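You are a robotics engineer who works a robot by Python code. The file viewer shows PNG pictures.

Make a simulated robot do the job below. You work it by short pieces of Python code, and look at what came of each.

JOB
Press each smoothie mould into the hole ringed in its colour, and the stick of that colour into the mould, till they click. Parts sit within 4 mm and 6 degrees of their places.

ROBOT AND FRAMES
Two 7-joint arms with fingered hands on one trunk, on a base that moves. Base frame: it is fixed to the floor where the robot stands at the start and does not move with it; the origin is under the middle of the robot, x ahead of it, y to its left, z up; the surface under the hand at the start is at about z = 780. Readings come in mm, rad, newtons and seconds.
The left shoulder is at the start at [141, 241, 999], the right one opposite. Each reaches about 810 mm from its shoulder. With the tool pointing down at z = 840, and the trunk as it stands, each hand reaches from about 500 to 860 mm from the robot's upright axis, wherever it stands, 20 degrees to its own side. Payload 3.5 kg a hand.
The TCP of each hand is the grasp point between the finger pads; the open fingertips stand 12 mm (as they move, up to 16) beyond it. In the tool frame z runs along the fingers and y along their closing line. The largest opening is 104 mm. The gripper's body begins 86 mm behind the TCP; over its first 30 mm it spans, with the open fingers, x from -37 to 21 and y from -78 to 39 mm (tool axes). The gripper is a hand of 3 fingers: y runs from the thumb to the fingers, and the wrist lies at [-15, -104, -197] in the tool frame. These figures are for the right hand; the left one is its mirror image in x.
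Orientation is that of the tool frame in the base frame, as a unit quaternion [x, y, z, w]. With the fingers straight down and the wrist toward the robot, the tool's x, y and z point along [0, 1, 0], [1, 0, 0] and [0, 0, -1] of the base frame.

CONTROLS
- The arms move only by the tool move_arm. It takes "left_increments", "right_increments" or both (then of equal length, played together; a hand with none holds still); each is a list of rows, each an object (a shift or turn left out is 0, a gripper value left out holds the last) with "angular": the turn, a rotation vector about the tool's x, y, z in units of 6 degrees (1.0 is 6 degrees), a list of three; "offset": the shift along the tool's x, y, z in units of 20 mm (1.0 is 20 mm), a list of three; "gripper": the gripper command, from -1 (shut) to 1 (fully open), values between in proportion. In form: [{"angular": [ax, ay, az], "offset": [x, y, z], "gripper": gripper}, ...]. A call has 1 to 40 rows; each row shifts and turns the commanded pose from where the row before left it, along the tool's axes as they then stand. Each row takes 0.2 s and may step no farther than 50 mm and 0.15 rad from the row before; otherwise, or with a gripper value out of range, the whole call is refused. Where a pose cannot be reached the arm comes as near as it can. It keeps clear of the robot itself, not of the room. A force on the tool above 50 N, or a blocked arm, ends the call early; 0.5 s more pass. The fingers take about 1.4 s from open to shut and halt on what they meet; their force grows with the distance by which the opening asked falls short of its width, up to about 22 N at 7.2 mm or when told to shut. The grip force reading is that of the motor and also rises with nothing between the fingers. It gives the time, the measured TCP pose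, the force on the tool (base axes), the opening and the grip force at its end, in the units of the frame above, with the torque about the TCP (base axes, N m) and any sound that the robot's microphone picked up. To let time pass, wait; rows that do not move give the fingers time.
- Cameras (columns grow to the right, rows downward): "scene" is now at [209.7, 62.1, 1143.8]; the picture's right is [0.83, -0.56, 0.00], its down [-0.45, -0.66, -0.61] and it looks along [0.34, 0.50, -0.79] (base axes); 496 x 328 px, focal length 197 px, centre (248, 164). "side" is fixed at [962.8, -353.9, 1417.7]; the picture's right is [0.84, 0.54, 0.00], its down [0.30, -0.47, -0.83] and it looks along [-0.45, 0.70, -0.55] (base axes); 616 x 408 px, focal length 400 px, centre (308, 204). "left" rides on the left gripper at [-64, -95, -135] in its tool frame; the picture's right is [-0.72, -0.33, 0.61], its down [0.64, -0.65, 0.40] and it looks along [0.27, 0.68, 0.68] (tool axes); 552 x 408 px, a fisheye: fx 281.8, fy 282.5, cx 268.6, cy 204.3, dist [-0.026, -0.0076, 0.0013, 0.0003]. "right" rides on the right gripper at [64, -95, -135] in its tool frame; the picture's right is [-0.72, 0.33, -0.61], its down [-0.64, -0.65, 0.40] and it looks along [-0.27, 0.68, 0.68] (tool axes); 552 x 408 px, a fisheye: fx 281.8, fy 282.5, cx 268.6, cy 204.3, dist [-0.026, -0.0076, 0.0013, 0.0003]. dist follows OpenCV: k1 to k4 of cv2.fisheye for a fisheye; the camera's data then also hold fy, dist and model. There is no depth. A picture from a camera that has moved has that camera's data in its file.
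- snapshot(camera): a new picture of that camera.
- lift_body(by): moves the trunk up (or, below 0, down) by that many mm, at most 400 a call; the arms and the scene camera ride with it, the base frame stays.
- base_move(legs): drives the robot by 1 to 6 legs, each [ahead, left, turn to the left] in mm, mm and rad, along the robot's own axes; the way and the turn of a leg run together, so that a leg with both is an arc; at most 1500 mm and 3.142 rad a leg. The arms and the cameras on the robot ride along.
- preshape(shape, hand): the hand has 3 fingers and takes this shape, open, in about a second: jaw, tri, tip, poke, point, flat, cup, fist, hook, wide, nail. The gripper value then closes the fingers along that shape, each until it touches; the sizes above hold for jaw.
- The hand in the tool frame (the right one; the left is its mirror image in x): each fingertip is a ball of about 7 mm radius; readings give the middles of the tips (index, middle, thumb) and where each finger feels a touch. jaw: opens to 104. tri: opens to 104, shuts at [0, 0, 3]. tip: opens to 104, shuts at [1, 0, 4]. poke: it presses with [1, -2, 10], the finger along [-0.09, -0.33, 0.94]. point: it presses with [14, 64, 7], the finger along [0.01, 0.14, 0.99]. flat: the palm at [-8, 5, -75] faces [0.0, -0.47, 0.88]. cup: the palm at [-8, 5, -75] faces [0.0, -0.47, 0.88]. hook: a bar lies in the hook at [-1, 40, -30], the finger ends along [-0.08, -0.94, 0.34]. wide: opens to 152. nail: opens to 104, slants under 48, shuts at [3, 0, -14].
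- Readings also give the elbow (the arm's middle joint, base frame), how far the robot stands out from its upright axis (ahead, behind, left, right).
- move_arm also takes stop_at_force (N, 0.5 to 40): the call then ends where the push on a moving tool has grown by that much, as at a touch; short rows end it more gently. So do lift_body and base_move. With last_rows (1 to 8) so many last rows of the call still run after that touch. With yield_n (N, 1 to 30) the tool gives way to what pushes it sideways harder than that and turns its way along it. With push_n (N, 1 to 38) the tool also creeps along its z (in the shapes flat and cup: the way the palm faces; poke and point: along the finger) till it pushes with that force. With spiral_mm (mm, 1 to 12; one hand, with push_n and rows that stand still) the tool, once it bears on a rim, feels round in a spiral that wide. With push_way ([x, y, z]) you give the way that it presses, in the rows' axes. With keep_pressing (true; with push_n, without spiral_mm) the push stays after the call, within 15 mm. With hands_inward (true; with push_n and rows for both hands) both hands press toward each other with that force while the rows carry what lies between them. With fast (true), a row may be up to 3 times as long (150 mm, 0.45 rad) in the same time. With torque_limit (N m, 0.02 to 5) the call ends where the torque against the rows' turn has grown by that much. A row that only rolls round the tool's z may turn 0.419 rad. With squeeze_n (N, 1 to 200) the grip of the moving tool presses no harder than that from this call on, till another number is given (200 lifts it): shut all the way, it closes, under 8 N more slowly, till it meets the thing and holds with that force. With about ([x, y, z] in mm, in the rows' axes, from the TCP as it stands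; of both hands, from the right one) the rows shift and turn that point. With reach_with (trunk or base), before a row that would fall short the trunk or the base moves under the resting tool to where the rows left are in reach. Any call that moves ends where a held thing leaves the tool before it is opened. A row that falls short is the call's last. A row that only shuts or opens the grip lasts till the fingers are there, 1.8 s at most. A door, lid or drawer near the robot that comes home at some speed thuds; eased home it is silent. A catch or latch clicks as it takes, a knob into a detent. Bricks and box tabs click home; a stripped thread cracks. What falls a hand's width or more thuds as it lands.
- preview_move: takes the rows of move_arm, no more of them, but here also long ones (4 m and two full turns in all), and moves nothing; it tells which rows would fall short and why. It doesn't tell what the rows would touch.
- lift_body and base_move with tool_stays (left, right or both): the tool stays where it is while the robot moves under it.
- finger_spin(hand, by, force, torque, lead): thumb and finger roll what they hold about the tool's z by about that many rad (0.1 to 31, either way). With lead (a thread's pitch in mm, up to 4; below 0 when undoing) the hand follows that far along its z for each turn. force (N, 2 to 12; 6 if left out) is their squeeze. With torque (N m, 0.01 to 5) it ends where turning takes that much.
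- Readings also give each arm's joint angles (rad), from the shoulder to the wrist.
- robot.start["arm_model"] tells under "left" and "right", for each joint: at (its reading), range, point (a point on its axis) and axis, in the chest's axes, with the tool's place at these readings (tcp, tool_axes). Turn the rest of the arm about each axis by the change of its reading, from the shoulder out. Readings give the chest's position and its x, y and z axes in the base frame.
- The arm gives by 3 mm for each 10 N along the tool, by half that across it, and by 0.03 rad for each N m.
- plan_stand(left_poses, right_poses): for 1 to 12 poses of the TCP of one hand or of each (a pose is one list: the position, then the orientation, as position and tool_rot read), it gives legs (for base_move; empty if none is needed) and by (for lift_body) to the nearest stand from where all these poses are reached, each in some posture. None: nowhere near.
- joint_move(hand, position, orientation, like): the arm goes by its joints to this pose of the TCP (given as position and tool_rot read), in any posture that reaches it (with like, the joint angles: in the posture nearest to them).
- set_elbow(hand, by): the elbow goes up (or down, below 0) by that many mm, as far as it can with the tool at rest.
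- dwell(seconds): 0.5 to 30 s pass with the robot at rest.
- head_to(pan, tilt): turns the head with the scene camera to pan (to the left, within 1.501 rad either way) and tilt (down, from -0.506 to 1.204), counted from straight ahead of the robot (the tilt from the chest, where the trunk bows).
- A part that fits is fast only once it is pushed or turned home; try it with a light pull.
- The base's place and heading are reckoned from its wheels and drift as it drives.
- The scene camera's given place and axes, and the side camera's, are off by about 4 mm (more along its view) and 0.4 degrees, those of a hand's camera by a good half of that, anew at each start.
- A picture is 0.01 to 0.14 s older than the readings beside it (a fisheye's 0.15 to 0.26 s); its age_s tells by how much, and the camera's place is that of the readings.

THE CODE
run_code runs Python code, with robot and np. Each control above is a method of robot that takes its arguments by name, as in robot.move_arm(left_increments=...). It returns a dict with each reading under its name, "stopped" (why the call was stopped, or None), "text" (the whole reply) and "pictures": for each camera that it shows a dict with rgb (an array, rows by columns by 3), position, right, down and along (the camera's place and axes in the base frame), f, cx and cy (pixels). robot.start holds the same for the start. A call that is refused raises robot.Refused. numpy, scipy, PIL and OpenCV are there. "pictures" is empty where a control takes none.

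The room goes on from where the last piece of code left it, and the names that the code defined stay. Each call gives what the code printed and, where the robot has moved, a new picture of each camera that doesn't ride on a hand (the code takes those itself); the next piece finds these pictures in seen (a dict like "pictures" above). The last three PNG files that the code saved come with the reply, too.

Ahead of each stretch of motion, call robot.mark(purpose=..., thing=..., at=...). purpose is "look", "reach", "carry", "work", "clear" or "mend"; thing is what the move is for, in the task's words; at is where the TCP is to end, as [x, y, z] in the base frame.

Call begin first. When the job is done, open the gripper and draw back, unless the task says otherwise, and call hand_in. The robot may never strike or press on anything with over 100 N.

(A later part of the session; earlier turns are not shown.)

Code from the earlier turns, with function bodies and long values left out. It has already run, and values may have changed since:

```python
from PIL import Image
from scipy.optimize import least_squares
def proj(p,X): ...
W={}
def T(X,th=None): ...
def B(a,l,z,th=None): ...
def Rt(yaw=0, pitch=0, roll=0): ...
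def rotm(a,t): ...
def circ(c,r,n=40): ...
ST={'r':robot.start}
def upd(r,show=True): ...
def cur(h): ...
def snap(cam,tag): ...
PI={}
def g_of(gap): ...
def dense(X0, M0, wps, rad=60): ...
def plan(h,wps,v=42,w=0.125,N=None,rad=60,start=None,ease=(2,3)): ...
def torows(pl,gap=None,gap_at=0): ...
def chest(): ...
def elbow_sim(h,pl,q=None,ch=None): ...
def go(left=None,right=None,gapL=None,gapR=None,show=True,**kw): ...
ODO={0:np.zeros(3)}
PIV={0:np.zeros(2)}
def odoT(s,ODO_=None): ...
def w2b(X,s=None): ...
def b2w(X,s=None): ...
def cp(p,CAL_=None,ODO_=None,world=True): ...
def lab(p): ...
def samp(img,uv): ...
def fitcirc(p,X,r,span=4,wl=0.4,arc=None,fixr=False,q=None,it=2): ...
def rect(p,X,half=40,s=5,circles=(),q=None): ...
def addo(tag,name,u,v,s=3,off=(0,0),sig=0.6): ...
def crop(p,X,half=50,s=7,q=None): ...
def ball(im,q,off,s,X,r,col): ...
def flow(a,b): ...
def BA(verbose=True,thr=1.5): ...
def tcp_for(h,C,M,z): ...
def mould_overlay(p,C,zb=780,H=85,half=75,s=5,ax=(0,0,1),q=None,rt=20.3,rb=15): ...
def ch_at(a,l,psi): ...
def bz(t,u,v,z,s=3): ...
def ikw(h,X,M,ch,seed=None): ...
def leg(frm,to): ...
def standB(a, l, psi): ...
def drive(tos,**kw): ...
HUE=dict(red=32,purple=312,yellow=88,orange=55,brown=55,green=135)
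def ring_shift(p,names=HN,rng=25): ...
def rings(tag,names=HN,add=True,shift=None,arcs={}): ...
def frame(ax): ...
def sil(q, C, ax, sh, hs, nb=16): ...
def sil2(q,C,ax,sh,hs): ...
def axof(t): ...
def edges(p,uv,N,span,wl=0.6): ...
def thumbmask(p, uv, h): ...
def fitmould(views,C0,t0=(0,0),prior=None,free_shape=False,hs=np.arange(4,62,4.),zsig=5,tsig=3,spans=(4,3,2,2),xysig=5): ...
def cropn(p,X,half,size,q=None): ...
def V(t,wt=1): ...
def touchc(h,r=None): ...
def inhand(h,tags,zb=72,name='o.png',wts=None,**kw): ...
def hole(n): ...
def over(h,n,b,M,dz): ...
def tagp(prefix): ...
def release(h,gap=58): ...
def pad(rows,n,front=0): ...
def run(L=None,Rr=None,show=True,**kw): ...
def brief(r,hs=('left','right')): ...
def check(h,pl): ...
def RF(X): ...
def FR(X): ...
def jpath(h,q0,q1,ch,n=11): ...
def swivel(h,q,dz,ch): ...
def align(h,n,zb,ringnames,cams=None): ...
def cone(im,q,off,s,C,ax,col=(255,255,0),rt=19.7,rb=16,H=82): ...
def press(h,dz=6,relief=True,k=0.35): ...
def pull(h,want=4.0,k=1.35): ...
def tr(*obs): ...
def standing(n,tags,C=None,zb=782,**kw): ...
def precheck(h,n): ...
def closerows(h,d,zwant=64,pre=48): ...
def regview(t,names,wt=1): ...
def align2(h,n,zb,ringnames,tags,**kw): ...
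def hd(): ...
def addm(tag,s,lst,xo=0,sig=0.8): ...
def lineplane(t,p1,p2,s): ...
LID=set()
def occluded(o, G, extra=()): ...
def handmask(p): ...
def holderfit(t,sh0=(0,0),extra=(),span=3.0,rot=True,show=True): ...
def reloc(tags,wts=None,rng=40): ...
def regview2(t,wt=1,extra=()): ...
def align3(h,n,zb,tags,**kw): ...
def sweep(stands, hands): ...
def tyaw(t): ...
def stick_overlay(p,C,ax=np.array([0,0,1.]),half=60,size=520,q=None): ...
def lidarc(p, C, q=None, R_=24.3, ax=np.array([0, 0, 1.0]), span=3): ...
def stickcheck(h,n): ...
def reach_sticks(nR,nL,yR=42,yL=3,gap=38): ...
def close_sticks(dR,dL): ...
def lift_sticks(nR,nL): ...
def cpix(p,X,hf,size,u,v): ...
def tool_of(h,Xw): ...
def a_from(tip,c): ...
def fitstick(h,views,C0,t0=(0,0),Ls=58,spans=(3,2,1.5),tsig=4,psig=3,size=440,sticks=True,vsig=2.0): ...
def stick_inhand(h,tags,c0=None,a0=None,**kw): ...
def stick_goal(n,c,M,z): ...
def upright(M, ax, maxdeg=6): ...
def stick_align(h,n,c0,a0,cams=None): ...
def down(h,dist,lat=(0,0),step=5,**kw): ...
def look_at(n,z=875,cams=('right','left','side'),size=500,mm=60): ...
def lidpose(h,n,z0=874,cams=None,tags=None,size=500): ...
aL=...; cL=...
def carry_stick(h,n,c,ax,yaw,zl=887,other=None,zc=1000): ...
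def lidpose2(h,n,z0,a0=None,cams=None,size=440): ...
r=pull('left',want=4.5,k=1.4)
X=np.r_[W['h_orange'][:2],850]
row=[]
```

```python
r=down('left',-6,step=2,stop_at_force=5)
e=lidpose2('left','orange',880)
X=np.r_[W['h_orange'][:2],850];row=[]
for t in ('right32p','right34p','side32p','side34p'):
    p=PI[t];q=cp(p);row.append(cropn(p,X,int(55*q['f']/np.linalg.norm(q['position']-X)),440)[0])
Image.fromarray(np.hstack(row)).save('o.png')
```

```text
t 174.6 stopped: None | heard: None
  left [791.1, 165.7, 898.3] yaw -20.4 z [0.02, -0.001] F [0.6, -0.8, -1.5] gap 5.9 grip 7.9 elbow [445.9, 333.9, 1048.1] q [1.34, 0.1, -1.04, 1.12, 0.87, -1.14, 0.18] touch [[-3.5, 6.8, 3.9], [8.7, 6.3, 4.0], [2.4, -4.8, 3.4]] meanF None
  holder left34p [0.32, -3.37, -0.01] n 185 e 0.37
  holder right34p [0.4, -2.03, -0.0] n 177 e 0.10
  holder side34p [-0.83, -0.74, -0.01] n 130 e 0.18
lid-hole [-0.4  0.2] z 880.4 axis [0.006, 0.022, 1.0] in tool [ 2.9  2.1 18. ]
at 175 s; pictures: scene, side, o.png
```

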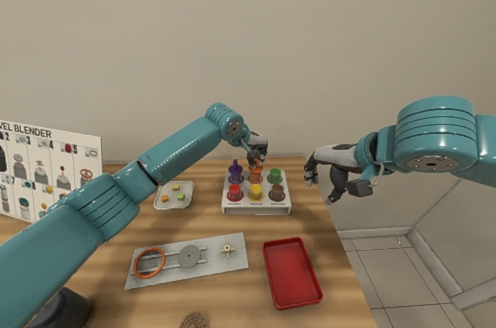

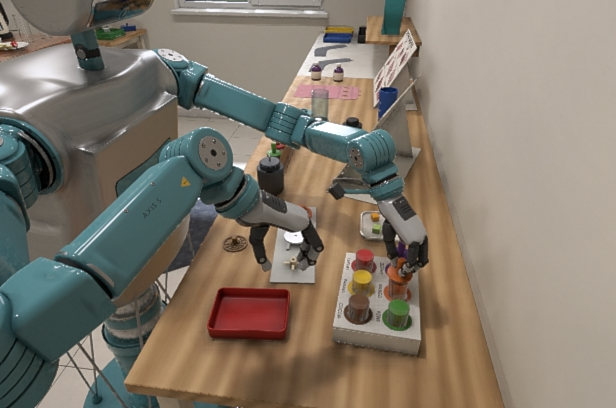

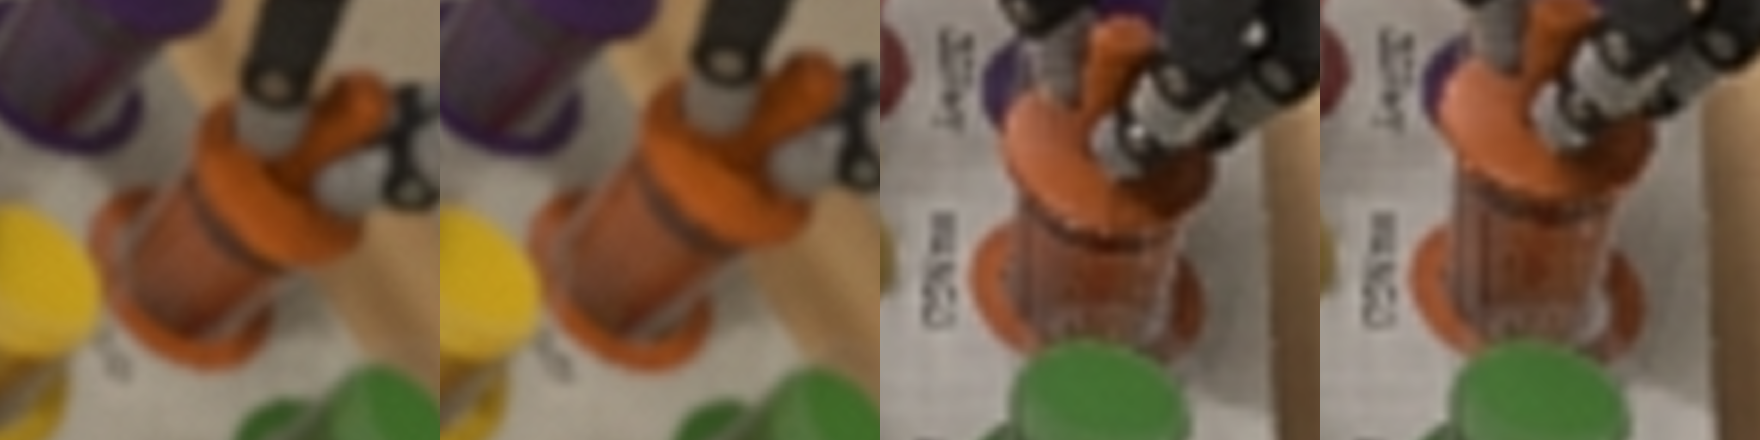

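```python
LID.add('orange')
def regrip_body(h,n,drop,lat=(0,0)):
    X,M=cur(h);yaw=np.degrees(np.arctan2(M[1,1],M[0,1]));Mn=Rt(yaw)
    rows=[dict(offset=(M.T@[0,0,-drop]/20).tolist())] if drop else []
    X1=X-[0,0,drop];G=np.r_[X[:2]+lat,853]
    rows+=[dict(gripper=g_of(64))]+torows(plan(h,[(G,Mn)],v=14,start=(X1,M)))
    robot.mark(purpose='mend',thing=n+' mould',at=G.round().tolist())
    r=run(*((rows,None) if h=='left' else (None,rows)),squeeze_n=18)
    p=snap(h,h+tagp('')+'g');X,M=cur(h)
    d=holderfit(p['tag'],rot=False);dd=M.T@(w2b(W['h_'+n]+np.r_[d[:2],0])-X)
    C=np.r_[W['h_'+n][:2]+d[:2],873.7]
    for sp in(3,2,1.5):
        E,uv=lidarc(p,C,span=sp);u=uv[:,0] if h=='right' else 537.2-uv[:,0];m=u<290
        f=least_squares(lambda v:np.hypot(*(E[m,:2]-v).T)-24.3,C[:2],loss='soft_l1',f_scale=.2);C[:2]=f.x
    print('hole in tool',dd,'lid in tool',M.T@(w2b(C)-X));Image.fromarray(stick_overlay(p,C,half=90)).save('o.png');return dd
X,M=cur('left');lat=(M@[1.6,2.5,0])[:2]
dd=regrip_body('left','orange',6.5,lat)
```

```text
t 177.9 stopped: None | heard: None
  left [795.2, 165.5, 853.8] yaw -20.4 z [-0.003, 0.0] F [0.6, -0.2, -1.0] gap 64.6 grip 0.1 elbow [441.5, 320.1, 1036.5] q [1.29, 0.06, -1.05, 1.0, 0.86, -1.05, 0.12] touch None meanF None
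  holder left35g [-0.7, -3.97, -0.0] n 165 e 0.30
hole in tool [ 0.9 -1.7 25.7] lid in tool [  0.8  -1.9 -19.9]
at 178 s; pictures: scene, side, o.png
```

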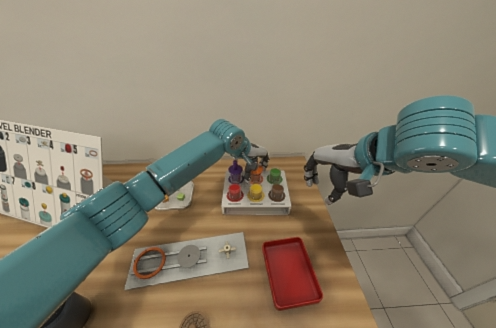

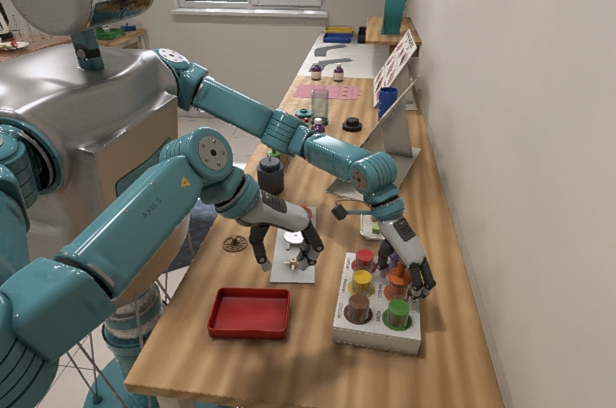

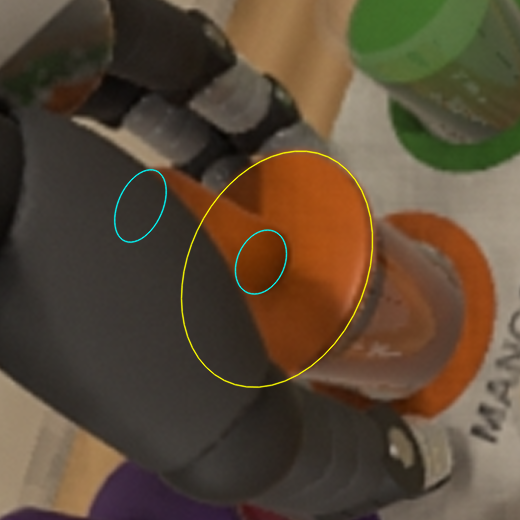

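```python
r=run([dict(offset=[-0.5/20,0,1.0/20],gripper=g_of(50)),dict(gripper=-1),dict()],None);print(r['left_fingertips'])
robot.mark(purpose='work',thing='orange mould',at=[795,165,851])
r=down('left',12,step=4,stop_at_force=10)
if r.get('heard')=='snap': r=pull('left',want=4,k=1.45)
```

```text
t 179.9 stopped: None | heard: None
  left [795.2, 166.3, 852.3] yaw -20.4 z [0.0, 0.0] F [1.2, -0.3, 0.9] gap 29.7 grip 12.5 elbow [442.1, 319.6, 1036.3] q [1.29, 0.06, -1.06, 1.0, 0.86, -1.05, 0.12] touch [[-4.7, 15.2, 2.9], [9.1, 16.2, 3.8], [0.2, -20.4, 2.9]] meanF [0.66, -0.65, 0.4]
[[-6.0, 20.4, 4.3], [10.3, 20.4, 4.1], [-0.6, -25.0, 3.1]]
t 181.2 stopped: stopped in row 3 (left hand): the force on the tool changed by as much as was asked; the commanded pose now lies on the row's line, as far along as the tool got | heard: snap
  left [795.3, 166.8, 849.7] yaw -20.2 z [0.008, -0.001] F [4.1, -0.1, 2.7] gap 28.6 grip 18.1 elbow [443.4, 322.7, 1028.2] q [1.28, 0.07, -1.05, 1.01, 0.84, -1.04, 0.13] touch [[-5.7, 17.1, 3.8], [8.5, 16.4, 4.0], [-0.1, -19.8, 3.2]] meanF None
t 181.9 stopped: None | heard: None
  left [794.8, 167.4, 850.1] yaw -20.2 z [-0.002, 0.003] F [5.4, -2.0, -3.8] gap 28.1 grip 18.3 elbow [442.6, 318.4, 1031.6] q [1.28, 0.07, -1.05, 1.01, 0.85, -1.05, 0.13] touch [[-6.5, 17.4, 4.5], [8.8, 17.7, 3.6], [-1.4, -18.6, 3.4]] meanF None
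at 182 s; pictures: scene, side
```

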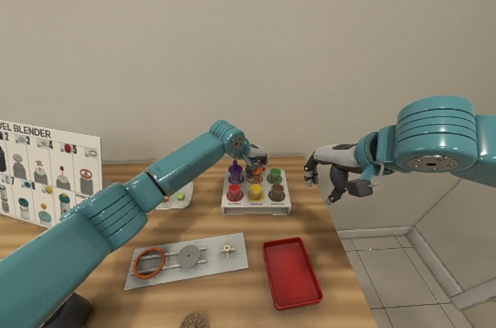

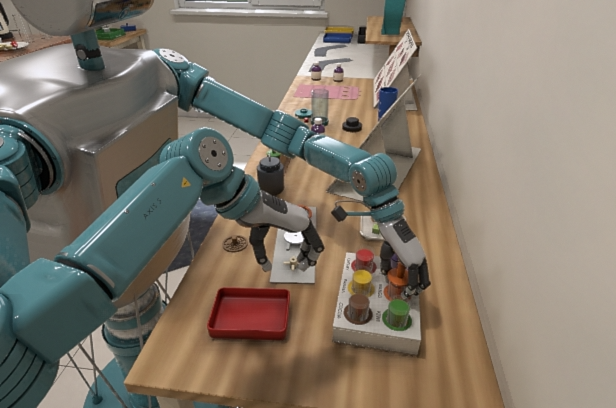

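```python
def withdraw_rows(h,gap=40,up=110):
    X,M=cur(h);tgt=FR([465,120,985]) if h=='left' else FR([455,-150,990]);yw=hd()+(-20 if h=='left' else 22)
    pl=plan(h,[(X+[0,0,up],M,35),(tgt,Rt(yw))],v=42);assert check(h,pl);return torows(pl,gap,5),tgt
def rack_reloc(names,tags):
    s=ST['stand']
    for it in range(2):
        A=[];Bq=[]
        for t in tags:
            p=PI[t];q=cp(p);L=lab(p);sh=np.zeros(3)
            if it==0:
                th=np.radians(np.arange(0,360,15));d=np.arange(-30,30.1,1.5);DX,DY=np.meshgrid(d,d,indexing='ij');sc=0*DX
                for n in names:
                    c=W['l_'+n];hv=np.array([np.cos(np.radians(HUE[n])),np.sin(np.radians(HUE[n]))])
                    if n=='brown':continue
                    for rr,sg in((21,1),(28,-1)):
                        G=np.stack([c[0]+DX[...,None]+rr*np.cos(th),c[1]+DY[...,None]+rr*np.sin(th),np.full(DX.shape+(len(th),),846.8)],-1)
                        sc=sc+sg*(samp(L,proj(q,G))[...,1:]@hv).mean(-1)
                i=np.unravel_index(sc.argmax(),sc.shape);sh=np.array([DX[i],DY[i],0])
            for n in names:
                c0=np.r_[W['l_'+n][:2],846.8];uv=proj(q,c0+sh)
                if not(22<uv[0]<530 and 22<uv[1]<386) or handmask(p)[int(uv[1]),int(uv[0])]:continue
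                c,r_,e,k=fitcirc(p,c0+sh,24.3,3)
                if e<.4 and abs(r_-24.3)<.8:A.append(c[:2]);Bq.append(c0[:2]);
        A=np.array(A);Bq=np.array(Bq);m=Bq.mean(0)
        f=least_squares(lambda v:np.r_[((A-m)@rotm([0,0,1],np.radians(v[2]))[:2,:2].T+m+v[:2]-Bq).ravel(),v[2]*1.0],[0,0,0]);v=f.x
        pv=np.r_[PIV[s],0];pw=b2w(pv,s)[:2];pw2=rotm([0,0,1],np.radians(v[2]))[:2,:2]@(pw-m)+m+v[:2];ODO[s]=np.r_[pw2-pv[:2],ODO[s][2]+v[2]]
        print('rack',len(A),np.round(v,2).tolist(),'res %.2f'%np.abs(f.fun).max())
    print('odo',ODO[s],'base',T(b2w([*ST['r']['robot x, y, heading'][:2],0])))
robot.mark(purpose='clear',thing='orange mould',at=FR([465,120,985]).round().tolist())
release('left',64)
rows,tg=withdraw_rows('left');r=run(rows,None)
robot.mark(purpose='reach',thing='green stick and yellow stick',at=w2b(W['s_green']).round().tolist())
r=drive([(48,262,28)])
a=snap('right','R41');b=snap('left','L41')
Image.fromarray(np.hstack([a['rgb'],b['rgb']])).save('o2.png')
rack_reloc(['green','red','yellow','brown'],['R41','L41'])
```

```text
sim left 11 err 0.1 elbow end [ 508.6  278.3 1042.9] min z 1038 q [1.21, 0.65, -0.86, 2.26, 0.88, -1.74, 0.88]
t 186.8 stopped: None | heard: None
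  left [577.1, 245.6, 987.5] yaw -2.3 z [0.007, -0.01] F [0.4, 0.3, -0.9] gap 40.9 grip 0.2 elbow [342.4, 467.1, 1037.4] q [1.2, 0.65, -0.84, 2.26, 0.89, -1.74, 0.86] touch None meanF None
legs [[-54.18, 370.605, 0.553]] aim [-74.633, 261.451, 0.866]
t 189.5 stopped: None | heard: None
  left [131.5, 693.1, 986.0] yaw 29.6 z [0.003, -0.002] F [-0.3, -0.7, 0.1] gap 40.9 grip 0.2 elbow [-185.9, 756.5, 1039.7] q [1.2, 0.64, -0.84, 2.26, 0.88, -1.75, 0.87] touch None meanF None
  right [331.7, 508.3, 993.8] yaw 71.9 z [0.002, -0.002] F [-0.3, 1.1, 0.6] gap 40.4 grip 0.0 elbow [461.3, 176.6, 1131.0] q [1.59, 0.93, -1.26, 2.31, 1.1, -1.4, 0.97] touch None meanF None
base [-76.8, 259.2, 0.867]
rack 6 [-3.86, 6.56, 0.8] res 0.80
rack 6 [0.0, -0.01, 0.06] res 0.62
odo [ 9.4 -1.5  4.2] base [ 47.9 262.    0. ]
at 190 s; pictures: scene, side, o2.png
```

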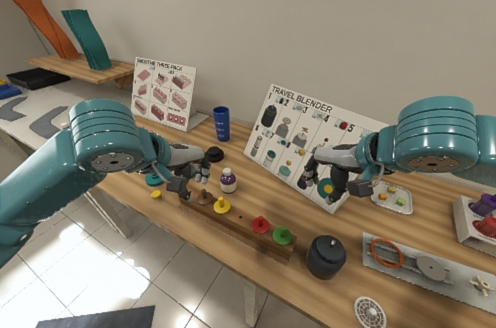

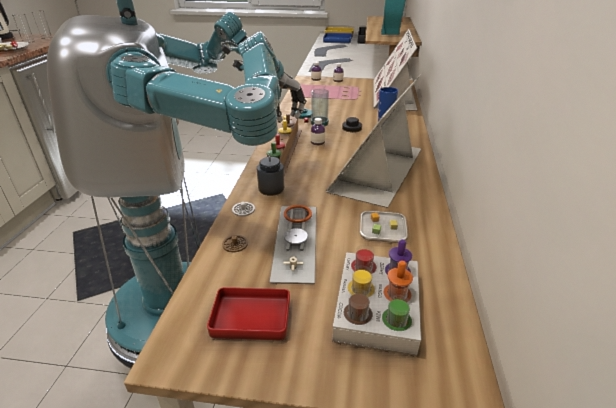

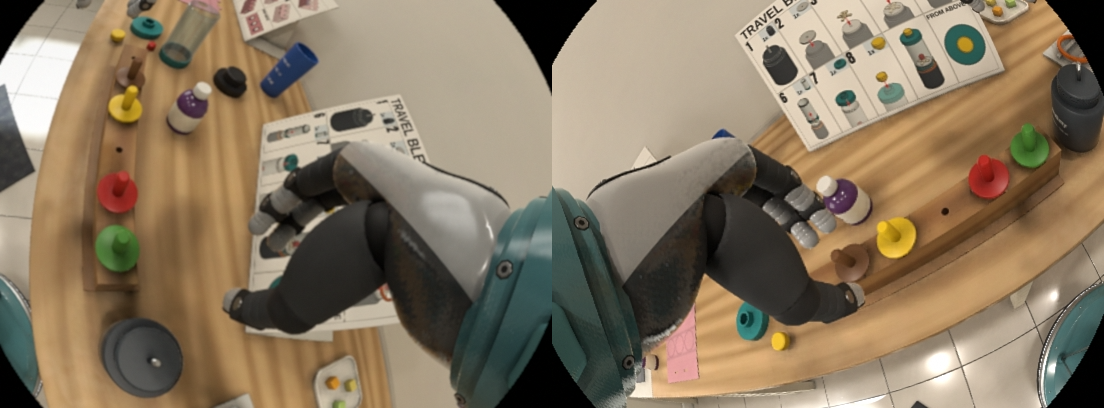

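```python
AIM=dict(right=np.array([-0.4,-0.5,17.]),left=np.array([1.7,0.8,17.]))
def reach_sticks(nR,nL,yR=42,yL=3,gap=38):
    MR,ML=tyaw(yR),tyaw(yL)
    gR=w2b(W['l_'+nR]+[0,-2,0]);gL=w2b(W['l_'+nL]+[0,-1.5,0]);gR=np.r_[gR[:2],846.8]-MR@AIM['right'];gL=np.r_[gL[:2],846.8]-ML@AIM['left']
    wR=[([gR[0],gR[1],935],MR,35),(gR,MR)];wL=[([gL[0],gL[1],935],ML,35),(gL,ML)]
    N=max(len(plan('right',wR,v=36)['X']),len(plan('left',wL,v=36)['X']))
    plR=plan('right',wR,N=N);plL=plan('left',wL,N=N)
    assert check('right',plR) and check('left',plL)
    robot.mark(purpose='reach',thing=nR+' stick and '+nL+' stick',at=gR.round().tolist())
    go(plL,plR,gap,gap)
    dR,i1=stickcheck('right',nR);dL,i2=stickcheck('left',nL);Image.fromarray(np.hstack([i1,i2])).save('o.png');return dR,dL
dR,dL=reach_sticks('green','yellow')
```

```text
sim right 8 err 0.1 elbow end [ 496.3   40.4 1057.9] min z 1058 q [1.35, 0.64, -1.54, 2.29, 0.56, -1.51, 1.41]
 sim left 8 err 0.1 elbow end [152.3 734.4 990.1] min z 990 q [1.03, 0.54, -1.02, 1.94, 0.64, -1.37, 0.67]
t 191.6 stopped: None | heard: None
  left [194.1, 707.6, 863.9] yaw 23.7 z [0.002, 0.003] F [0.1, 0.4, -1.2] gap 38.4 grip 0.1 elbow [-175.2, 730.5, 989.3] q [1.02, 0.55, -1.01, 1.95, 0.64, -1.38, 0.66] touch None meanF None
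  right [258.4, 534.6, 861.8] yaw 62.7 z [0.007, 0.002] F [-0.3, 0.6, 0.0] gap 39.0 grip 0.0 elbow [431.7, 246.4, 1054.8] q [1.34, 0.64, -1.54, 2.29, 0.55, -1.52, 1.41] touch None meanF None
right green lid in tool [-2.8  1.5 15. ] moved by [ 1.8 -0.6] 38 0.14
left yellow lid in tool [-0.4  3.1 17.1] moved by [ 1.9 -1.8] 44 0.25
at 192 s; pictures: scene, side, o.png
```

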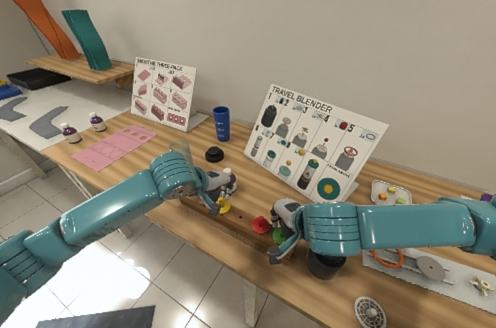

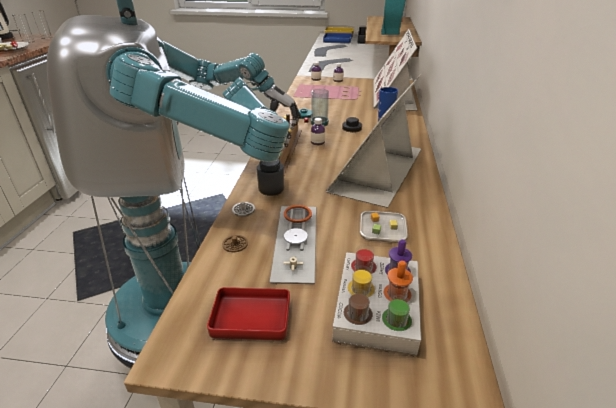

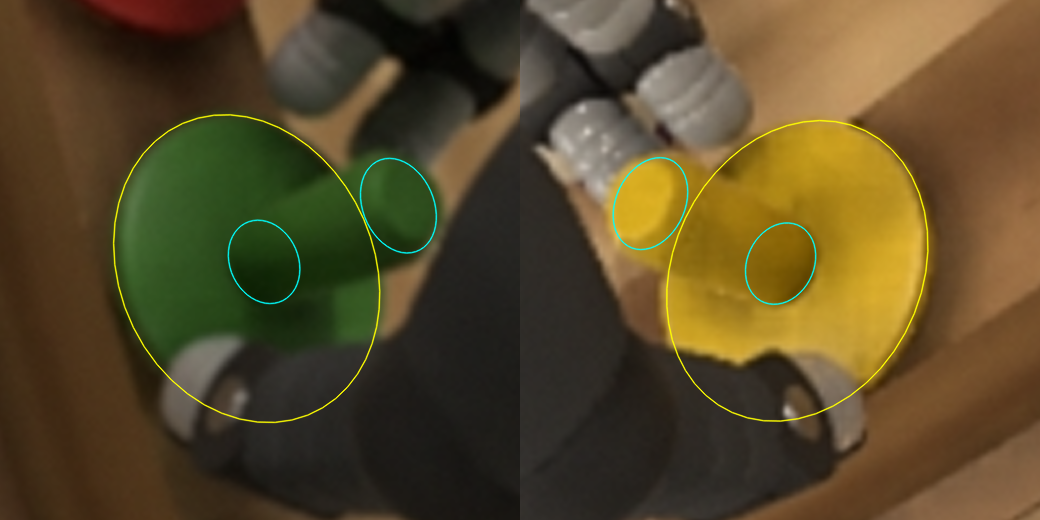

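```python
def close_sticks(dR,dL):
    def rows(h,d): return [dict(offset=((d-AIM[h])/20).tolist(),gripper=g_of(28)),dict(gripper=-1),dict()]
    r=run(rows('left',dL),rows('right',dR),squeeze_n=11);print(r['left_fingertips'],r['right_fingertips'])
    return all(r.get(h+'_touch') and all(t is not None for t in r[h+'_touch']) for h in('left','right'))
if close_sticks(dR,dL):
    r=lift_sticks('green','yellow');ST['hold']=dict(right='green',left='yellow')
    a=snap('right','R42');b=snap('left','L42');c=snap('scene','scene42')
    cR,aR,i1=stick_inhand('right',['R42','L42','scene42'],np.array([-.5,0,17]));cL,aL,i2=stick_inhand('left',['L42','R42','scene42'])
    Image.fromarray(np.vstack([i1,i2])).resize((990,660)).save('o.png')
```

```text
t 194.1 stopped: None | heard: None
  left [196.6, 706.4, 864.3] yaw 23.7 z [0.002, 0.003] F [-0.2, 0.5, 0.5] gap 5.8 grip 8.9 elbow [-169.4, 730.8, 990.7] q [1.03, 0.53, -1.01, 1.94, 0.63, -1.38, 0.66] touch [[-3.4, 1.8, 3.9], [8.4, 5.3, 3.2], [1.0, -8.3, 2.5]] meanF [0.18, -0.24, 0.08]
  right [263.0, 534.6, 865.7] yaw 62.7 z [0.007, 0.002] F [-0.9, 0.1, 1.2] gap 4.5 grip 9.3 elbow [434.2, 243.5, 1054.5] q [1.35, 0.65, -1.53, 2.29, 0.56, -1.52, 1.4] touch [[6.2, 5.4, 3.7], [-5.3, 5.5, 4.2], [0.0, -7.2, 2.9]] meanF [-0.03, -0.06, 0.37]
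[[-6.1, 4.7, 3.9], [10.6, 9.0, 3.7], [0.2, -12.9, 3.5]] [[9.9, 9.0, 4.1], [-8.8, 7.6, 3.7], [0.2, -13.1, 3.1]]
 sim right 9 err 0.2 elbow end [ 494.7  -23.4 1132.8] min z 1062 q [1.59, 0.88, -1.21, 2.3, 1.11, -1.46, 0.99]
 sim left 9 err 0.1 elbow end [ 169.   757.9 1047.2] min z 992 q [1.24, 0.59, -0.82, 2.22, 0.9, -1.8, 0.86]
t 196.3 stopped: None | heard: None
  left [140.1, 692.9, 1005.6] yaw 30.0 z [-0.001, -0.002] F [0.3, -0.8, -0.1] gap 5.7 grip 11.0 elbow [-169.1, 760.0, 1053.4] q [1.28, 0.61, -0.86, 2.22, 0.93, -1.77, 0.89] touch [[-2.4, 1.6, 3.8], [8.9, 5.2, 3.8], [1.2, -8.1, 2.9]] meanF None
  right [324.2, 516.3, 1003.6] yaw 71.8 z [-0.008, 0.001] F [0.4, 0.3, -0.5] gap 4.5 grip 11.6 elbow [458.9, 189.6, 1129.8] q [1.58, 0.88, -1.2, 2.29, 1.12, -1.46, 0.98] touch [[6.1, 4.8, 3.6], [-5.3, 4.1, 3.1], [-0.3, -7.1, 3.0]] meanF None
[[-6.1, 4.7, 3.9], [12.6, 8.8, 3.8], [0.2, -12.9, 3.5]] [[9.1, 8.4, 5.1], [-9.7, 7.9, 2.4], [-0.2, -12.5, 3.3]]
right lid in tool [ 0.8  3.3 21.2] axis [0.046, 0.04, -0.998] tilt 3.5 tip [-1.9  1.  79. ]
left lid in tool [ 4.4  0.6 17. ] axis [0.034, 0.023, -0.999] tilt 2.3 tip [ 2.4 -0.7 74.9]
at 196 s; pictures: scene, side, o.png
```

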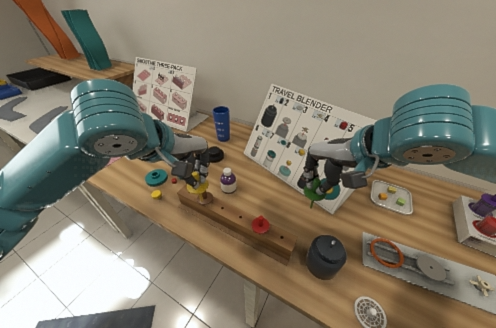

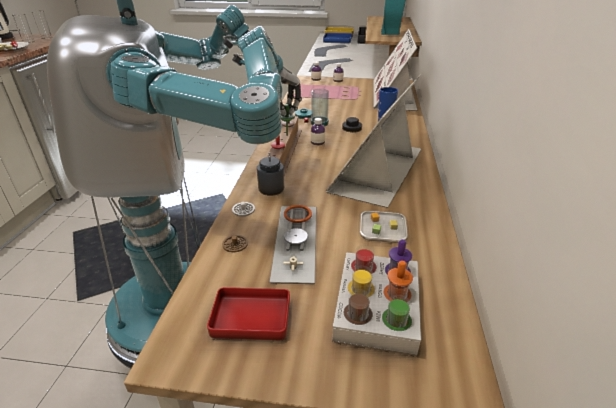

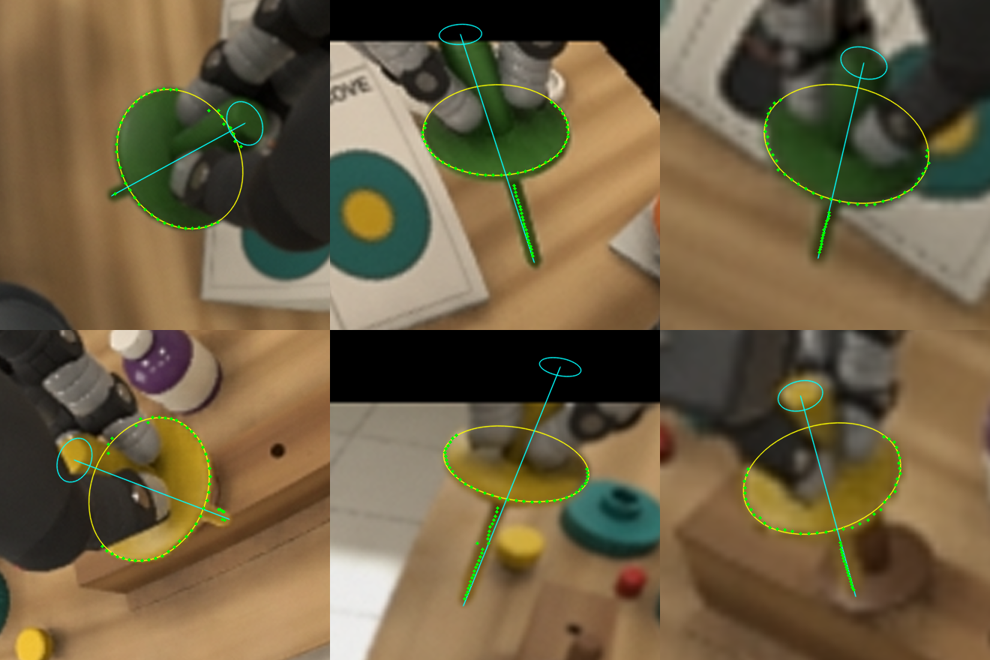

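```python
robot.mark(purpose='carry',thing='green stick and yellow stick',at=B(630,-250,1005).round().tolist())
r=drive([(170,-105,-4)])
a=snap('right','R43');b=snap('left','L43');c=snap('scene','scene43');s=snap('side','side43')
reloc(['R43','L43']);print(r['left_fingertips'],r['right_fingertips'])
cR,aR,i1=stick_inhand('right',['R43','side43','scene43'],np.array([0,1,18.5]));cL,aL,i2=stick_inhand('left',['L43','side43','scene43'],cL,aL)
Image.fromarray(np.vstack([i1,i2])).resize((990,660)).save('o.png')
```

```text
legs [[40.79, -390.453, -0.574]] aim [167.561, -40.615, 0.293]
t 199.0 stopped: None | heard: None
  left [575.3, 218.5, 1004.7] yaw -2.4 z [-0.004, -0.001] F [0.0, -0.2, -0.3] gap 5.7 grip 11.4 elbow [351.7, 442.1, 1056.0] q [1.28, 0.61, -0.86, 2.21, 0.93, -1.77, 0.88] touch [[-1.9, 3.4, 3.8], [8.3, 5.3, 2.9], [1.2, -8.4, 3.2]] meanF None
  right [635.4, -28.6, 1002.7] yaw 39.2 z [-0.007, 0.003] F [0.4, -0.6, -1.1] gap 5.5 grip 11.5 elbow [573.4, -378.3, 1126.6] q [1.58, 0.88, -1.2, 2.29, 1.11, -1.46, 0.98] touch [[6.1, 5.0, 4.6], [-5.3, 3.9, 3.6], [-0.3, -6.7, 3.8]] meanF None
base [158.6, -25.8, 0.297]
  holder R43 [-1.72, 5.84, 0.33] n 185 e 0.02
  holder L43 [-1.87, 5.73, 0.25] n 184 e 0.18
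  holder R43 [0.08, 0.06, 0.05] n 185 e 0.01
  holder L43 [-0.07, -0.06, -0.05] n 184 e 0.19
odo [30.48, 13.83, 3.93] base [166.3 -90.8   0. ]
[[-6.1, 4.7, 3.9], [12.6, 8.8, 3.8], [0.2, -12.9, 3.5]] [[9.0, 9.0, 3.6], [-9.7, 7.9, 2.4], [-0.2, -12.5, 3.3]]
right lid in tool [ 0.1  0.8 18.7] axis [0.021, 0.027, -0.999] tilt 2.0 tip [-1.1 -0.7 76.7]
left lid in tool [ 4.6 -1.1 16.9] axis [0.01, 0.02, -1.0] tilt 1.3 tip [ 4.1 -2.2 74.9]
at 199 s; pictures: scene, side, o.png
```

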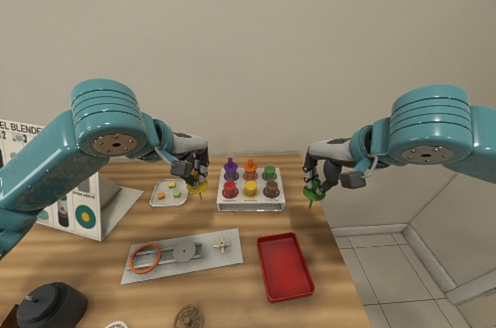

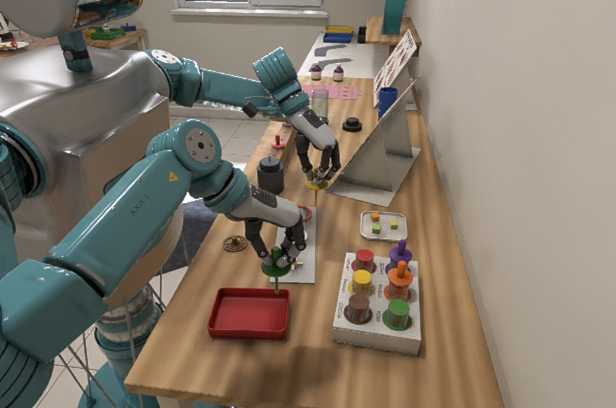

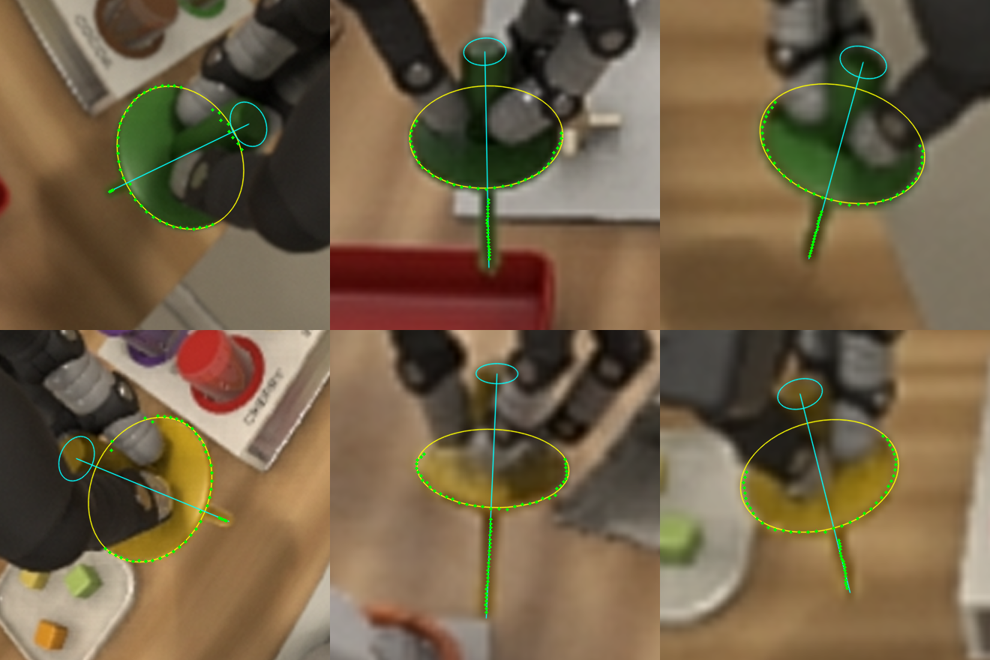

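```python
r=carry_stick('left','yellow',cL,aL,-45,zl=885,zc=985)
e=lidpose2('left','yellow',885)
```

```text
sim left 10 err 0.2 elbow end [ 519.7  146.4 1029.1] min z 1029 q [1.26, 0.25, -1.05, 1.49, 0.84, -1.24, 0.31]
t 201.4 stopped: None | heard: None
  left [720.4, 133.9, 902.4] yaw -24.1 z [0.016, -0.002] F [0.5, 0.3, 0.5] gap 5.4 grip 11.5 elbow [411.8, 349.5, 1028.8] q [1.25, 0.24, -1.04, 1.48, 0.84, -1.25, 0.3] touch [[-1.7, 2.7, 3.9], [7.8, 4.9, 4.1], [0.9, -7.3, 3.0]] meanF None
[[-6.1, 4.7, 3.9], [11.2, 8.3, 3.8], [-1.7, -13.3, 3.4]]
  holder left38p [-1.14, 1.7, 0.0] n 106 e 0.18
  holder right38p [-0.43, 1.63, 0.0] n 127 e 0.05
  holder side38p [-0.85, -0.85, -0.01] n 124 e 0.17
lid-hole [ 0.8 -2.7] z 887.0 axis [-0.081, 0.008, 0.997] in tool [ 4.5 -2.1 15.4]
at 201 s; pictures: scene, side, o.png
```

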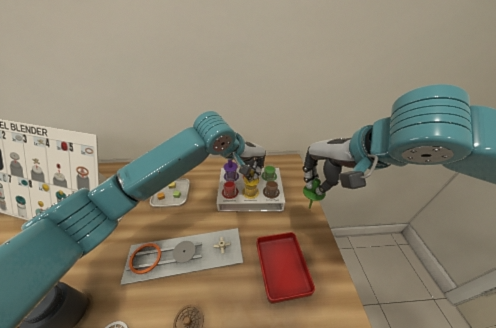

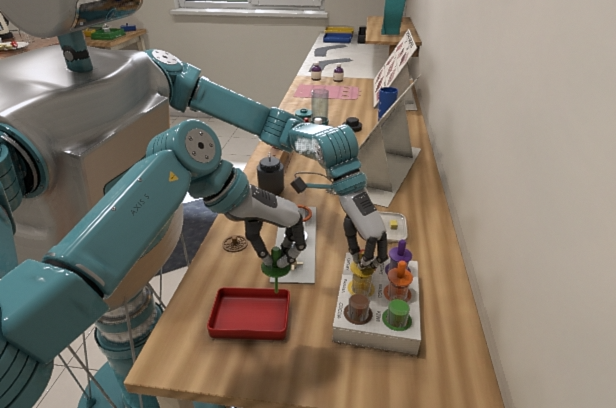

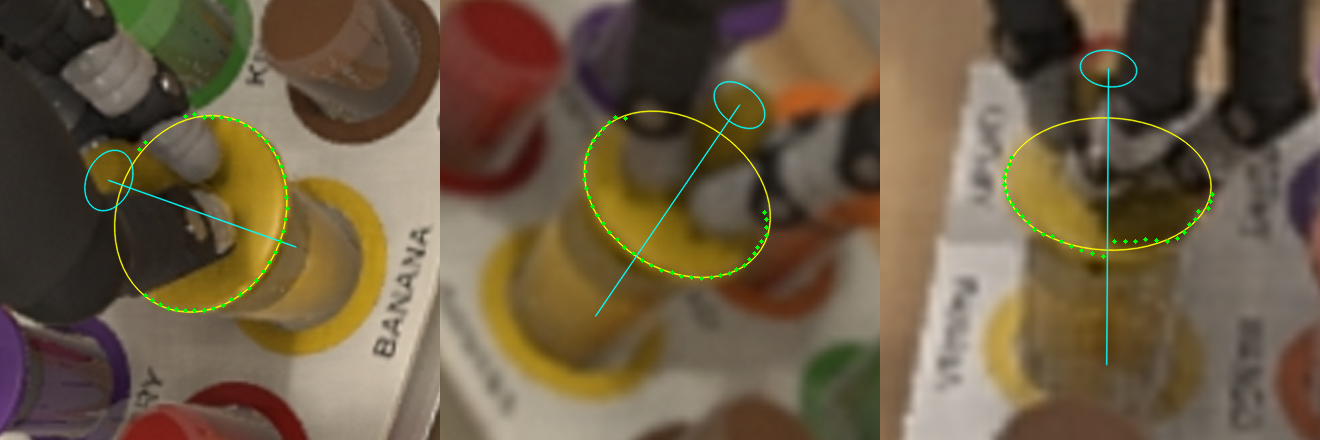

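```python
def set_and_loosen(h,e,c,gap=20):
    X,M=cur(h);dz=e[2]-874.5;n=3
    rows=[dict(offset=(M.T@[-e[0]*(i==0),-e[1]*(i==0),-dz/n]/20).tolist()) for i in range(n)]
    ox=1.3 if h=='left' else 0
    rows+=[dict(),dict(gripper=g_of(gap)),dict(offset=[(c[0]-ox)/20,c[1]/20,0])]
    r=run(*((rows,None) if h=='left' else (None,rows)));print(r[h+'_fingertips']);return r
robot.mark(purpose='work',thing='yellow stick',at=[720,136,887])
r=set_and_loosen('left',np.array([0.5,-2.4,886.]),cL)
e=lidpose2('left','yellow',874)
```

```text
t 203.7 stopped: None | heard: None
  left [719.3, 141.9, 892.2] yaw -24.1 z [0.016, -0.002] F [-0.2, 0.7, -0.7] gap 20.6 grip 0.0 elbow [402.6, 352.7, 1022.6] q [1.23, 0.26, -1.04, 1.48, 0.83, -1.23, 0.29] touch None meanF None
[[-6.2, 17.5, 4.4], [10.9, 17.2, 3.9], [-0.6, -18.2, 3.1]]
  holder left39p [-0.23, 4.18, 0.0] n 104 e 0.18
  holder right39p [-0.49, 1.89, 0.0] n 132 e 0.05
  holder side39p [-0.86, -0.85, -0.0] n 121 e 0.17
lid-hole [-0.6  0.2] z 874.6 axis [0.047, 0.001, 0.999] in tool [ 2.6 -0.1 17.6]
at 204 s; pictures: scene, side, o.png
```

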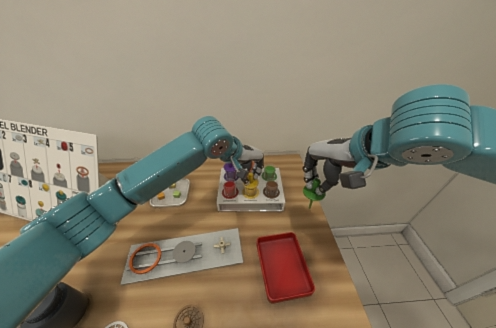

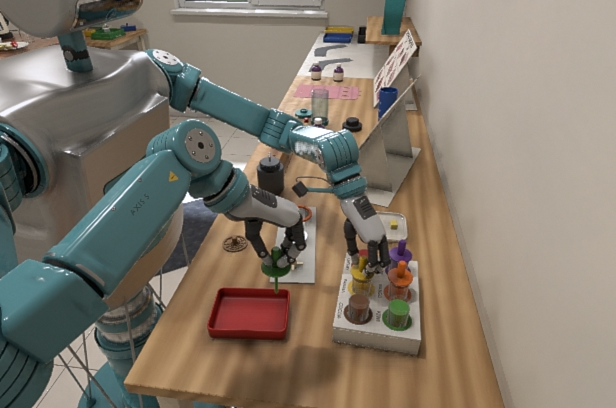

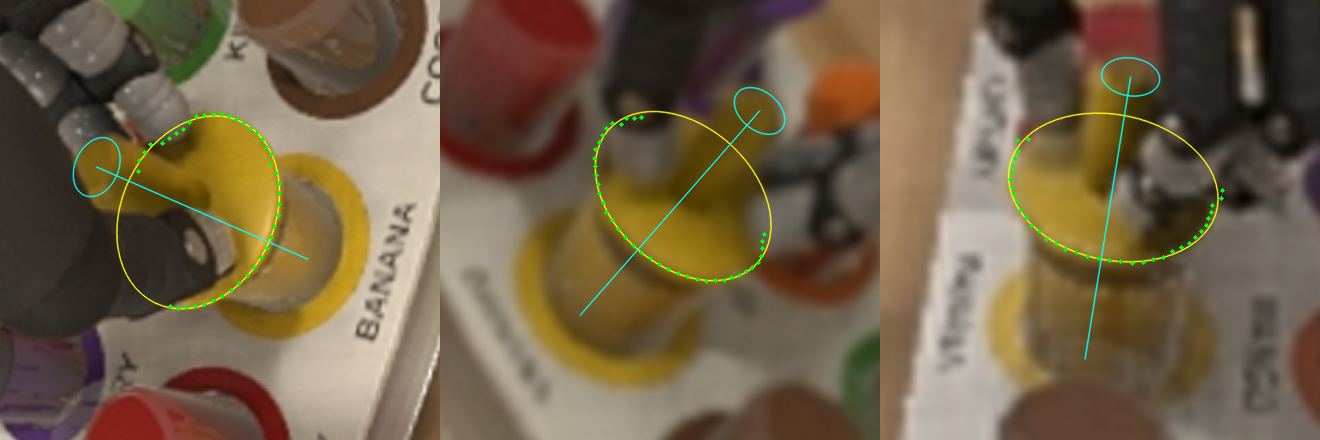

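```python
def tip_press(h,dist=16,F=8,gap=17,lat=(0,0)):
    X,M=cur(h);n=int(dist/2)
    rows=[dict(offset=(M.T@[0,0,-dist/n]/20).tolist()) for i in range(n)];rows[0]['offset']=(np.array(rows[0]['offset'])+[lat[0]/20,lat[1]/20,0]).tolist()
    if gap is not None:rows[0]['gripper']=g_of(gap)
    r=run(*((rows,None) if h=='left' else (None,rows)),stop_at_force=F);print(r[h+'_fingertips'],r[h+'_moment']);return r
r=tip_press('left',lat=(1,0))
e=lidpose2('left','yellow',874)
```

```text
t 205.4 stopped: stopped in row 6 (left hand): the force on the tool changed by as much as was asked; the commanded pose now lies on the row's line, as far along as the tool got | heard: snap, pop
  left [720.6, 141.7, 887.9] yaw -24.0 z [0.022, -0.007] F [-0.2, -0.3, 2.3] gap 18.0 grip 0.2 elbow [406.0, 354.7, 1019.3] q [1.22, 0.26, -1.04, 1.47, 0.83, -1.22, 0.28] touch [[-10.3, 16.4, 11.5], None, [-3.2, -22.3, 11.8]] meanF None
[[-5.9, 15.3, 4.2], [10.4, 16.2, 4.9], [-0.2, -19.6, 3.3]] [0.0, -0.03, -0.01]
  holder left40p [-1.34, 1.41, 0.01] n 106 e 0.21
  holder right40p [-0.42, 2.09, 0.0] n 128 e 0.07
  holder side40p [-0.84, -0.84, -0.0] n 118 e 0.18
lid-hole [-2.1  1.5] z 873.9 axis [-0.016, 0.012, 1.0] in tool [ 0.  -3.4 13.9]
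at 205 s; pictures: scene, side, o.png
```

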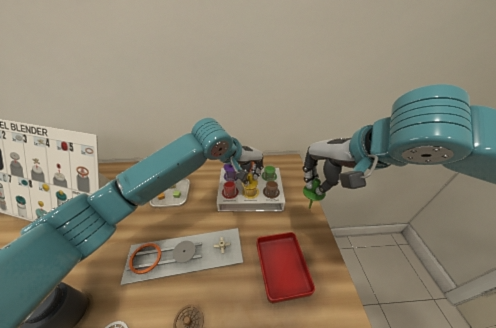

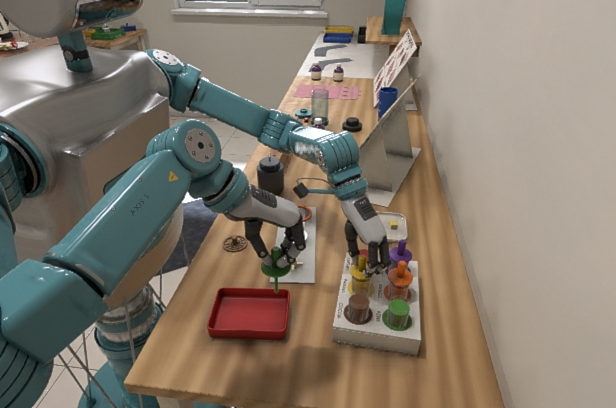

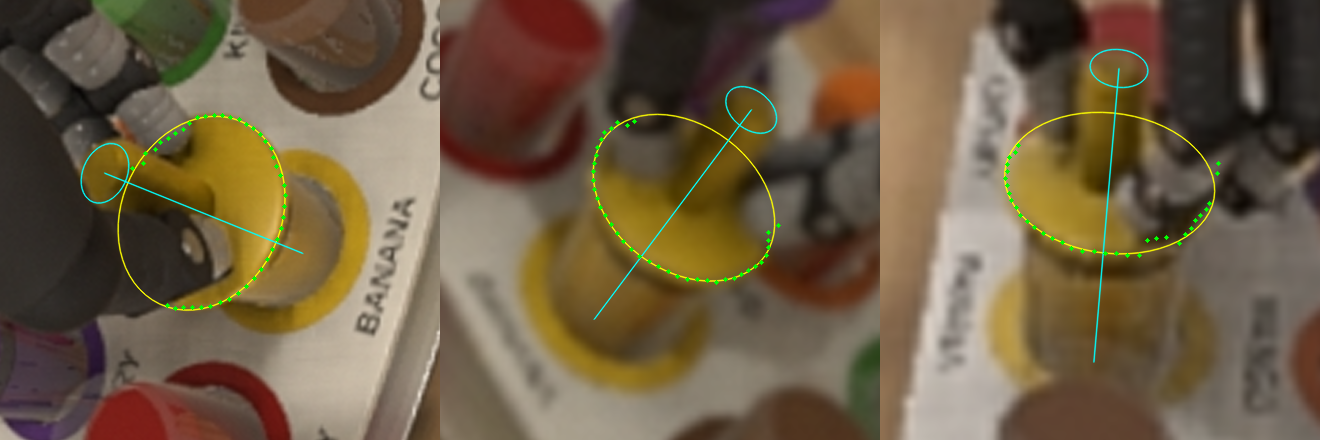

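```python
LID.add('yellow')
dd=regrip_body('left','yellow',-3.0,np.array([0,0.]))
def body_press(h,n,dd,aim):
    sh=np.clip(dd[:2]-aim,-4,4);X,M=cur(h)
    rows=[dict(offset=[sh[0]/20,sh[1]/20,np.clip(X[2]-853,-3,3)/20],gripper=g_of(50)),dict(gripper=-1),dict()]
    r=run(*((rows,None) if h=='left' else (None,rows)))
    robot.mark(purpose='work',thing=n+' mould',at=(X-[0,0,2]).round().tolist())
    r=down(h,12,step=4,stop_at_force=10)
    if r.get('heard')=='snap': r=pull(h,want=4,k=1.45)
    return r
if np.abs(dd[:2]).max()<6: r=body_press('left','yellow',dd,np.array([1.3,-0.5]))
```

```text
t 208.1 stopped: None | heard: None
  left [720.9, 141.6, 851.7] yaw -24.0 z [-0.003, 0.008] F [-0.3, 0.7, 0.5] gap 64.7 grip 0.2 elbow [397.9, 346.5, 1006.6] q [1.18, 0.24, -1.06, 1.42, 0.8, -1.17, 0.25] touch None meanF None
  holder left41g [-1.0, 0.86, -0.0] n 87 e 0.20
hole in tool [-1.2 -0.3 23.6] lid in tool [ -1.4  -0.8 -22. ]
t 210.3 stopped: None | heard: None
  left [720.2, 139.5, 853.3] yaw -24.0 z [-0.003, 0.008] F [1.0, -0.6, 0.4] gap 28.8 grip 18.0 elbow [400.5, 348.4, 1007.0] q [1.18, 0.24, -1.06, 1.42, 0.8, -1.17, 0.26] touch [[-5.5, 16.7, 4.2], [10.4, 15.8, 3.7], [1.1, -19.8, 3.2]] meanF [0.19, -0.01, 0.2]
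t 211.5 stopped: stopped in row 3 (left hand): the force on the tool changed by as much as was asked; the commanded pose now lies on the row's line, as far along as the tool got | heard: snap
  left [720.5, 139.7, 852.5] yaw -24.0 z [0.002, 0.008] F [2.4, -1.0, 0.8] gap 28.5 grip 18.1 elbow [397.6, 344.7, 1006.6] q [1.18, 0.24, -1.06, 1.41, 0.79, -1.17, 0.26] touch [[-5.4, 17.2, 3.9], [9.9, 17.4, 4.2], [1.1, -20.1, 3.5]] meanF None
t 212.2 stopped: None | heard: None
  left [720.4, 139.7, 852.9] yaw -24.0 z [-0.002, 0.006] F [4.4, -1.6, 0.1] gap 28.1 grip 17.4 elbow [400.5, 345.7, 1006.1] q [1.18, 0.24, -1.06, 1.42, 0.79, -1.17, 0.26] touch [[-5.0, 17.4, 3.9], [10.1, 16.4, 3.7], [1.3, -19.6, 3.0]] meanF None
at 212 s; pictures: scene, side, o.png
```

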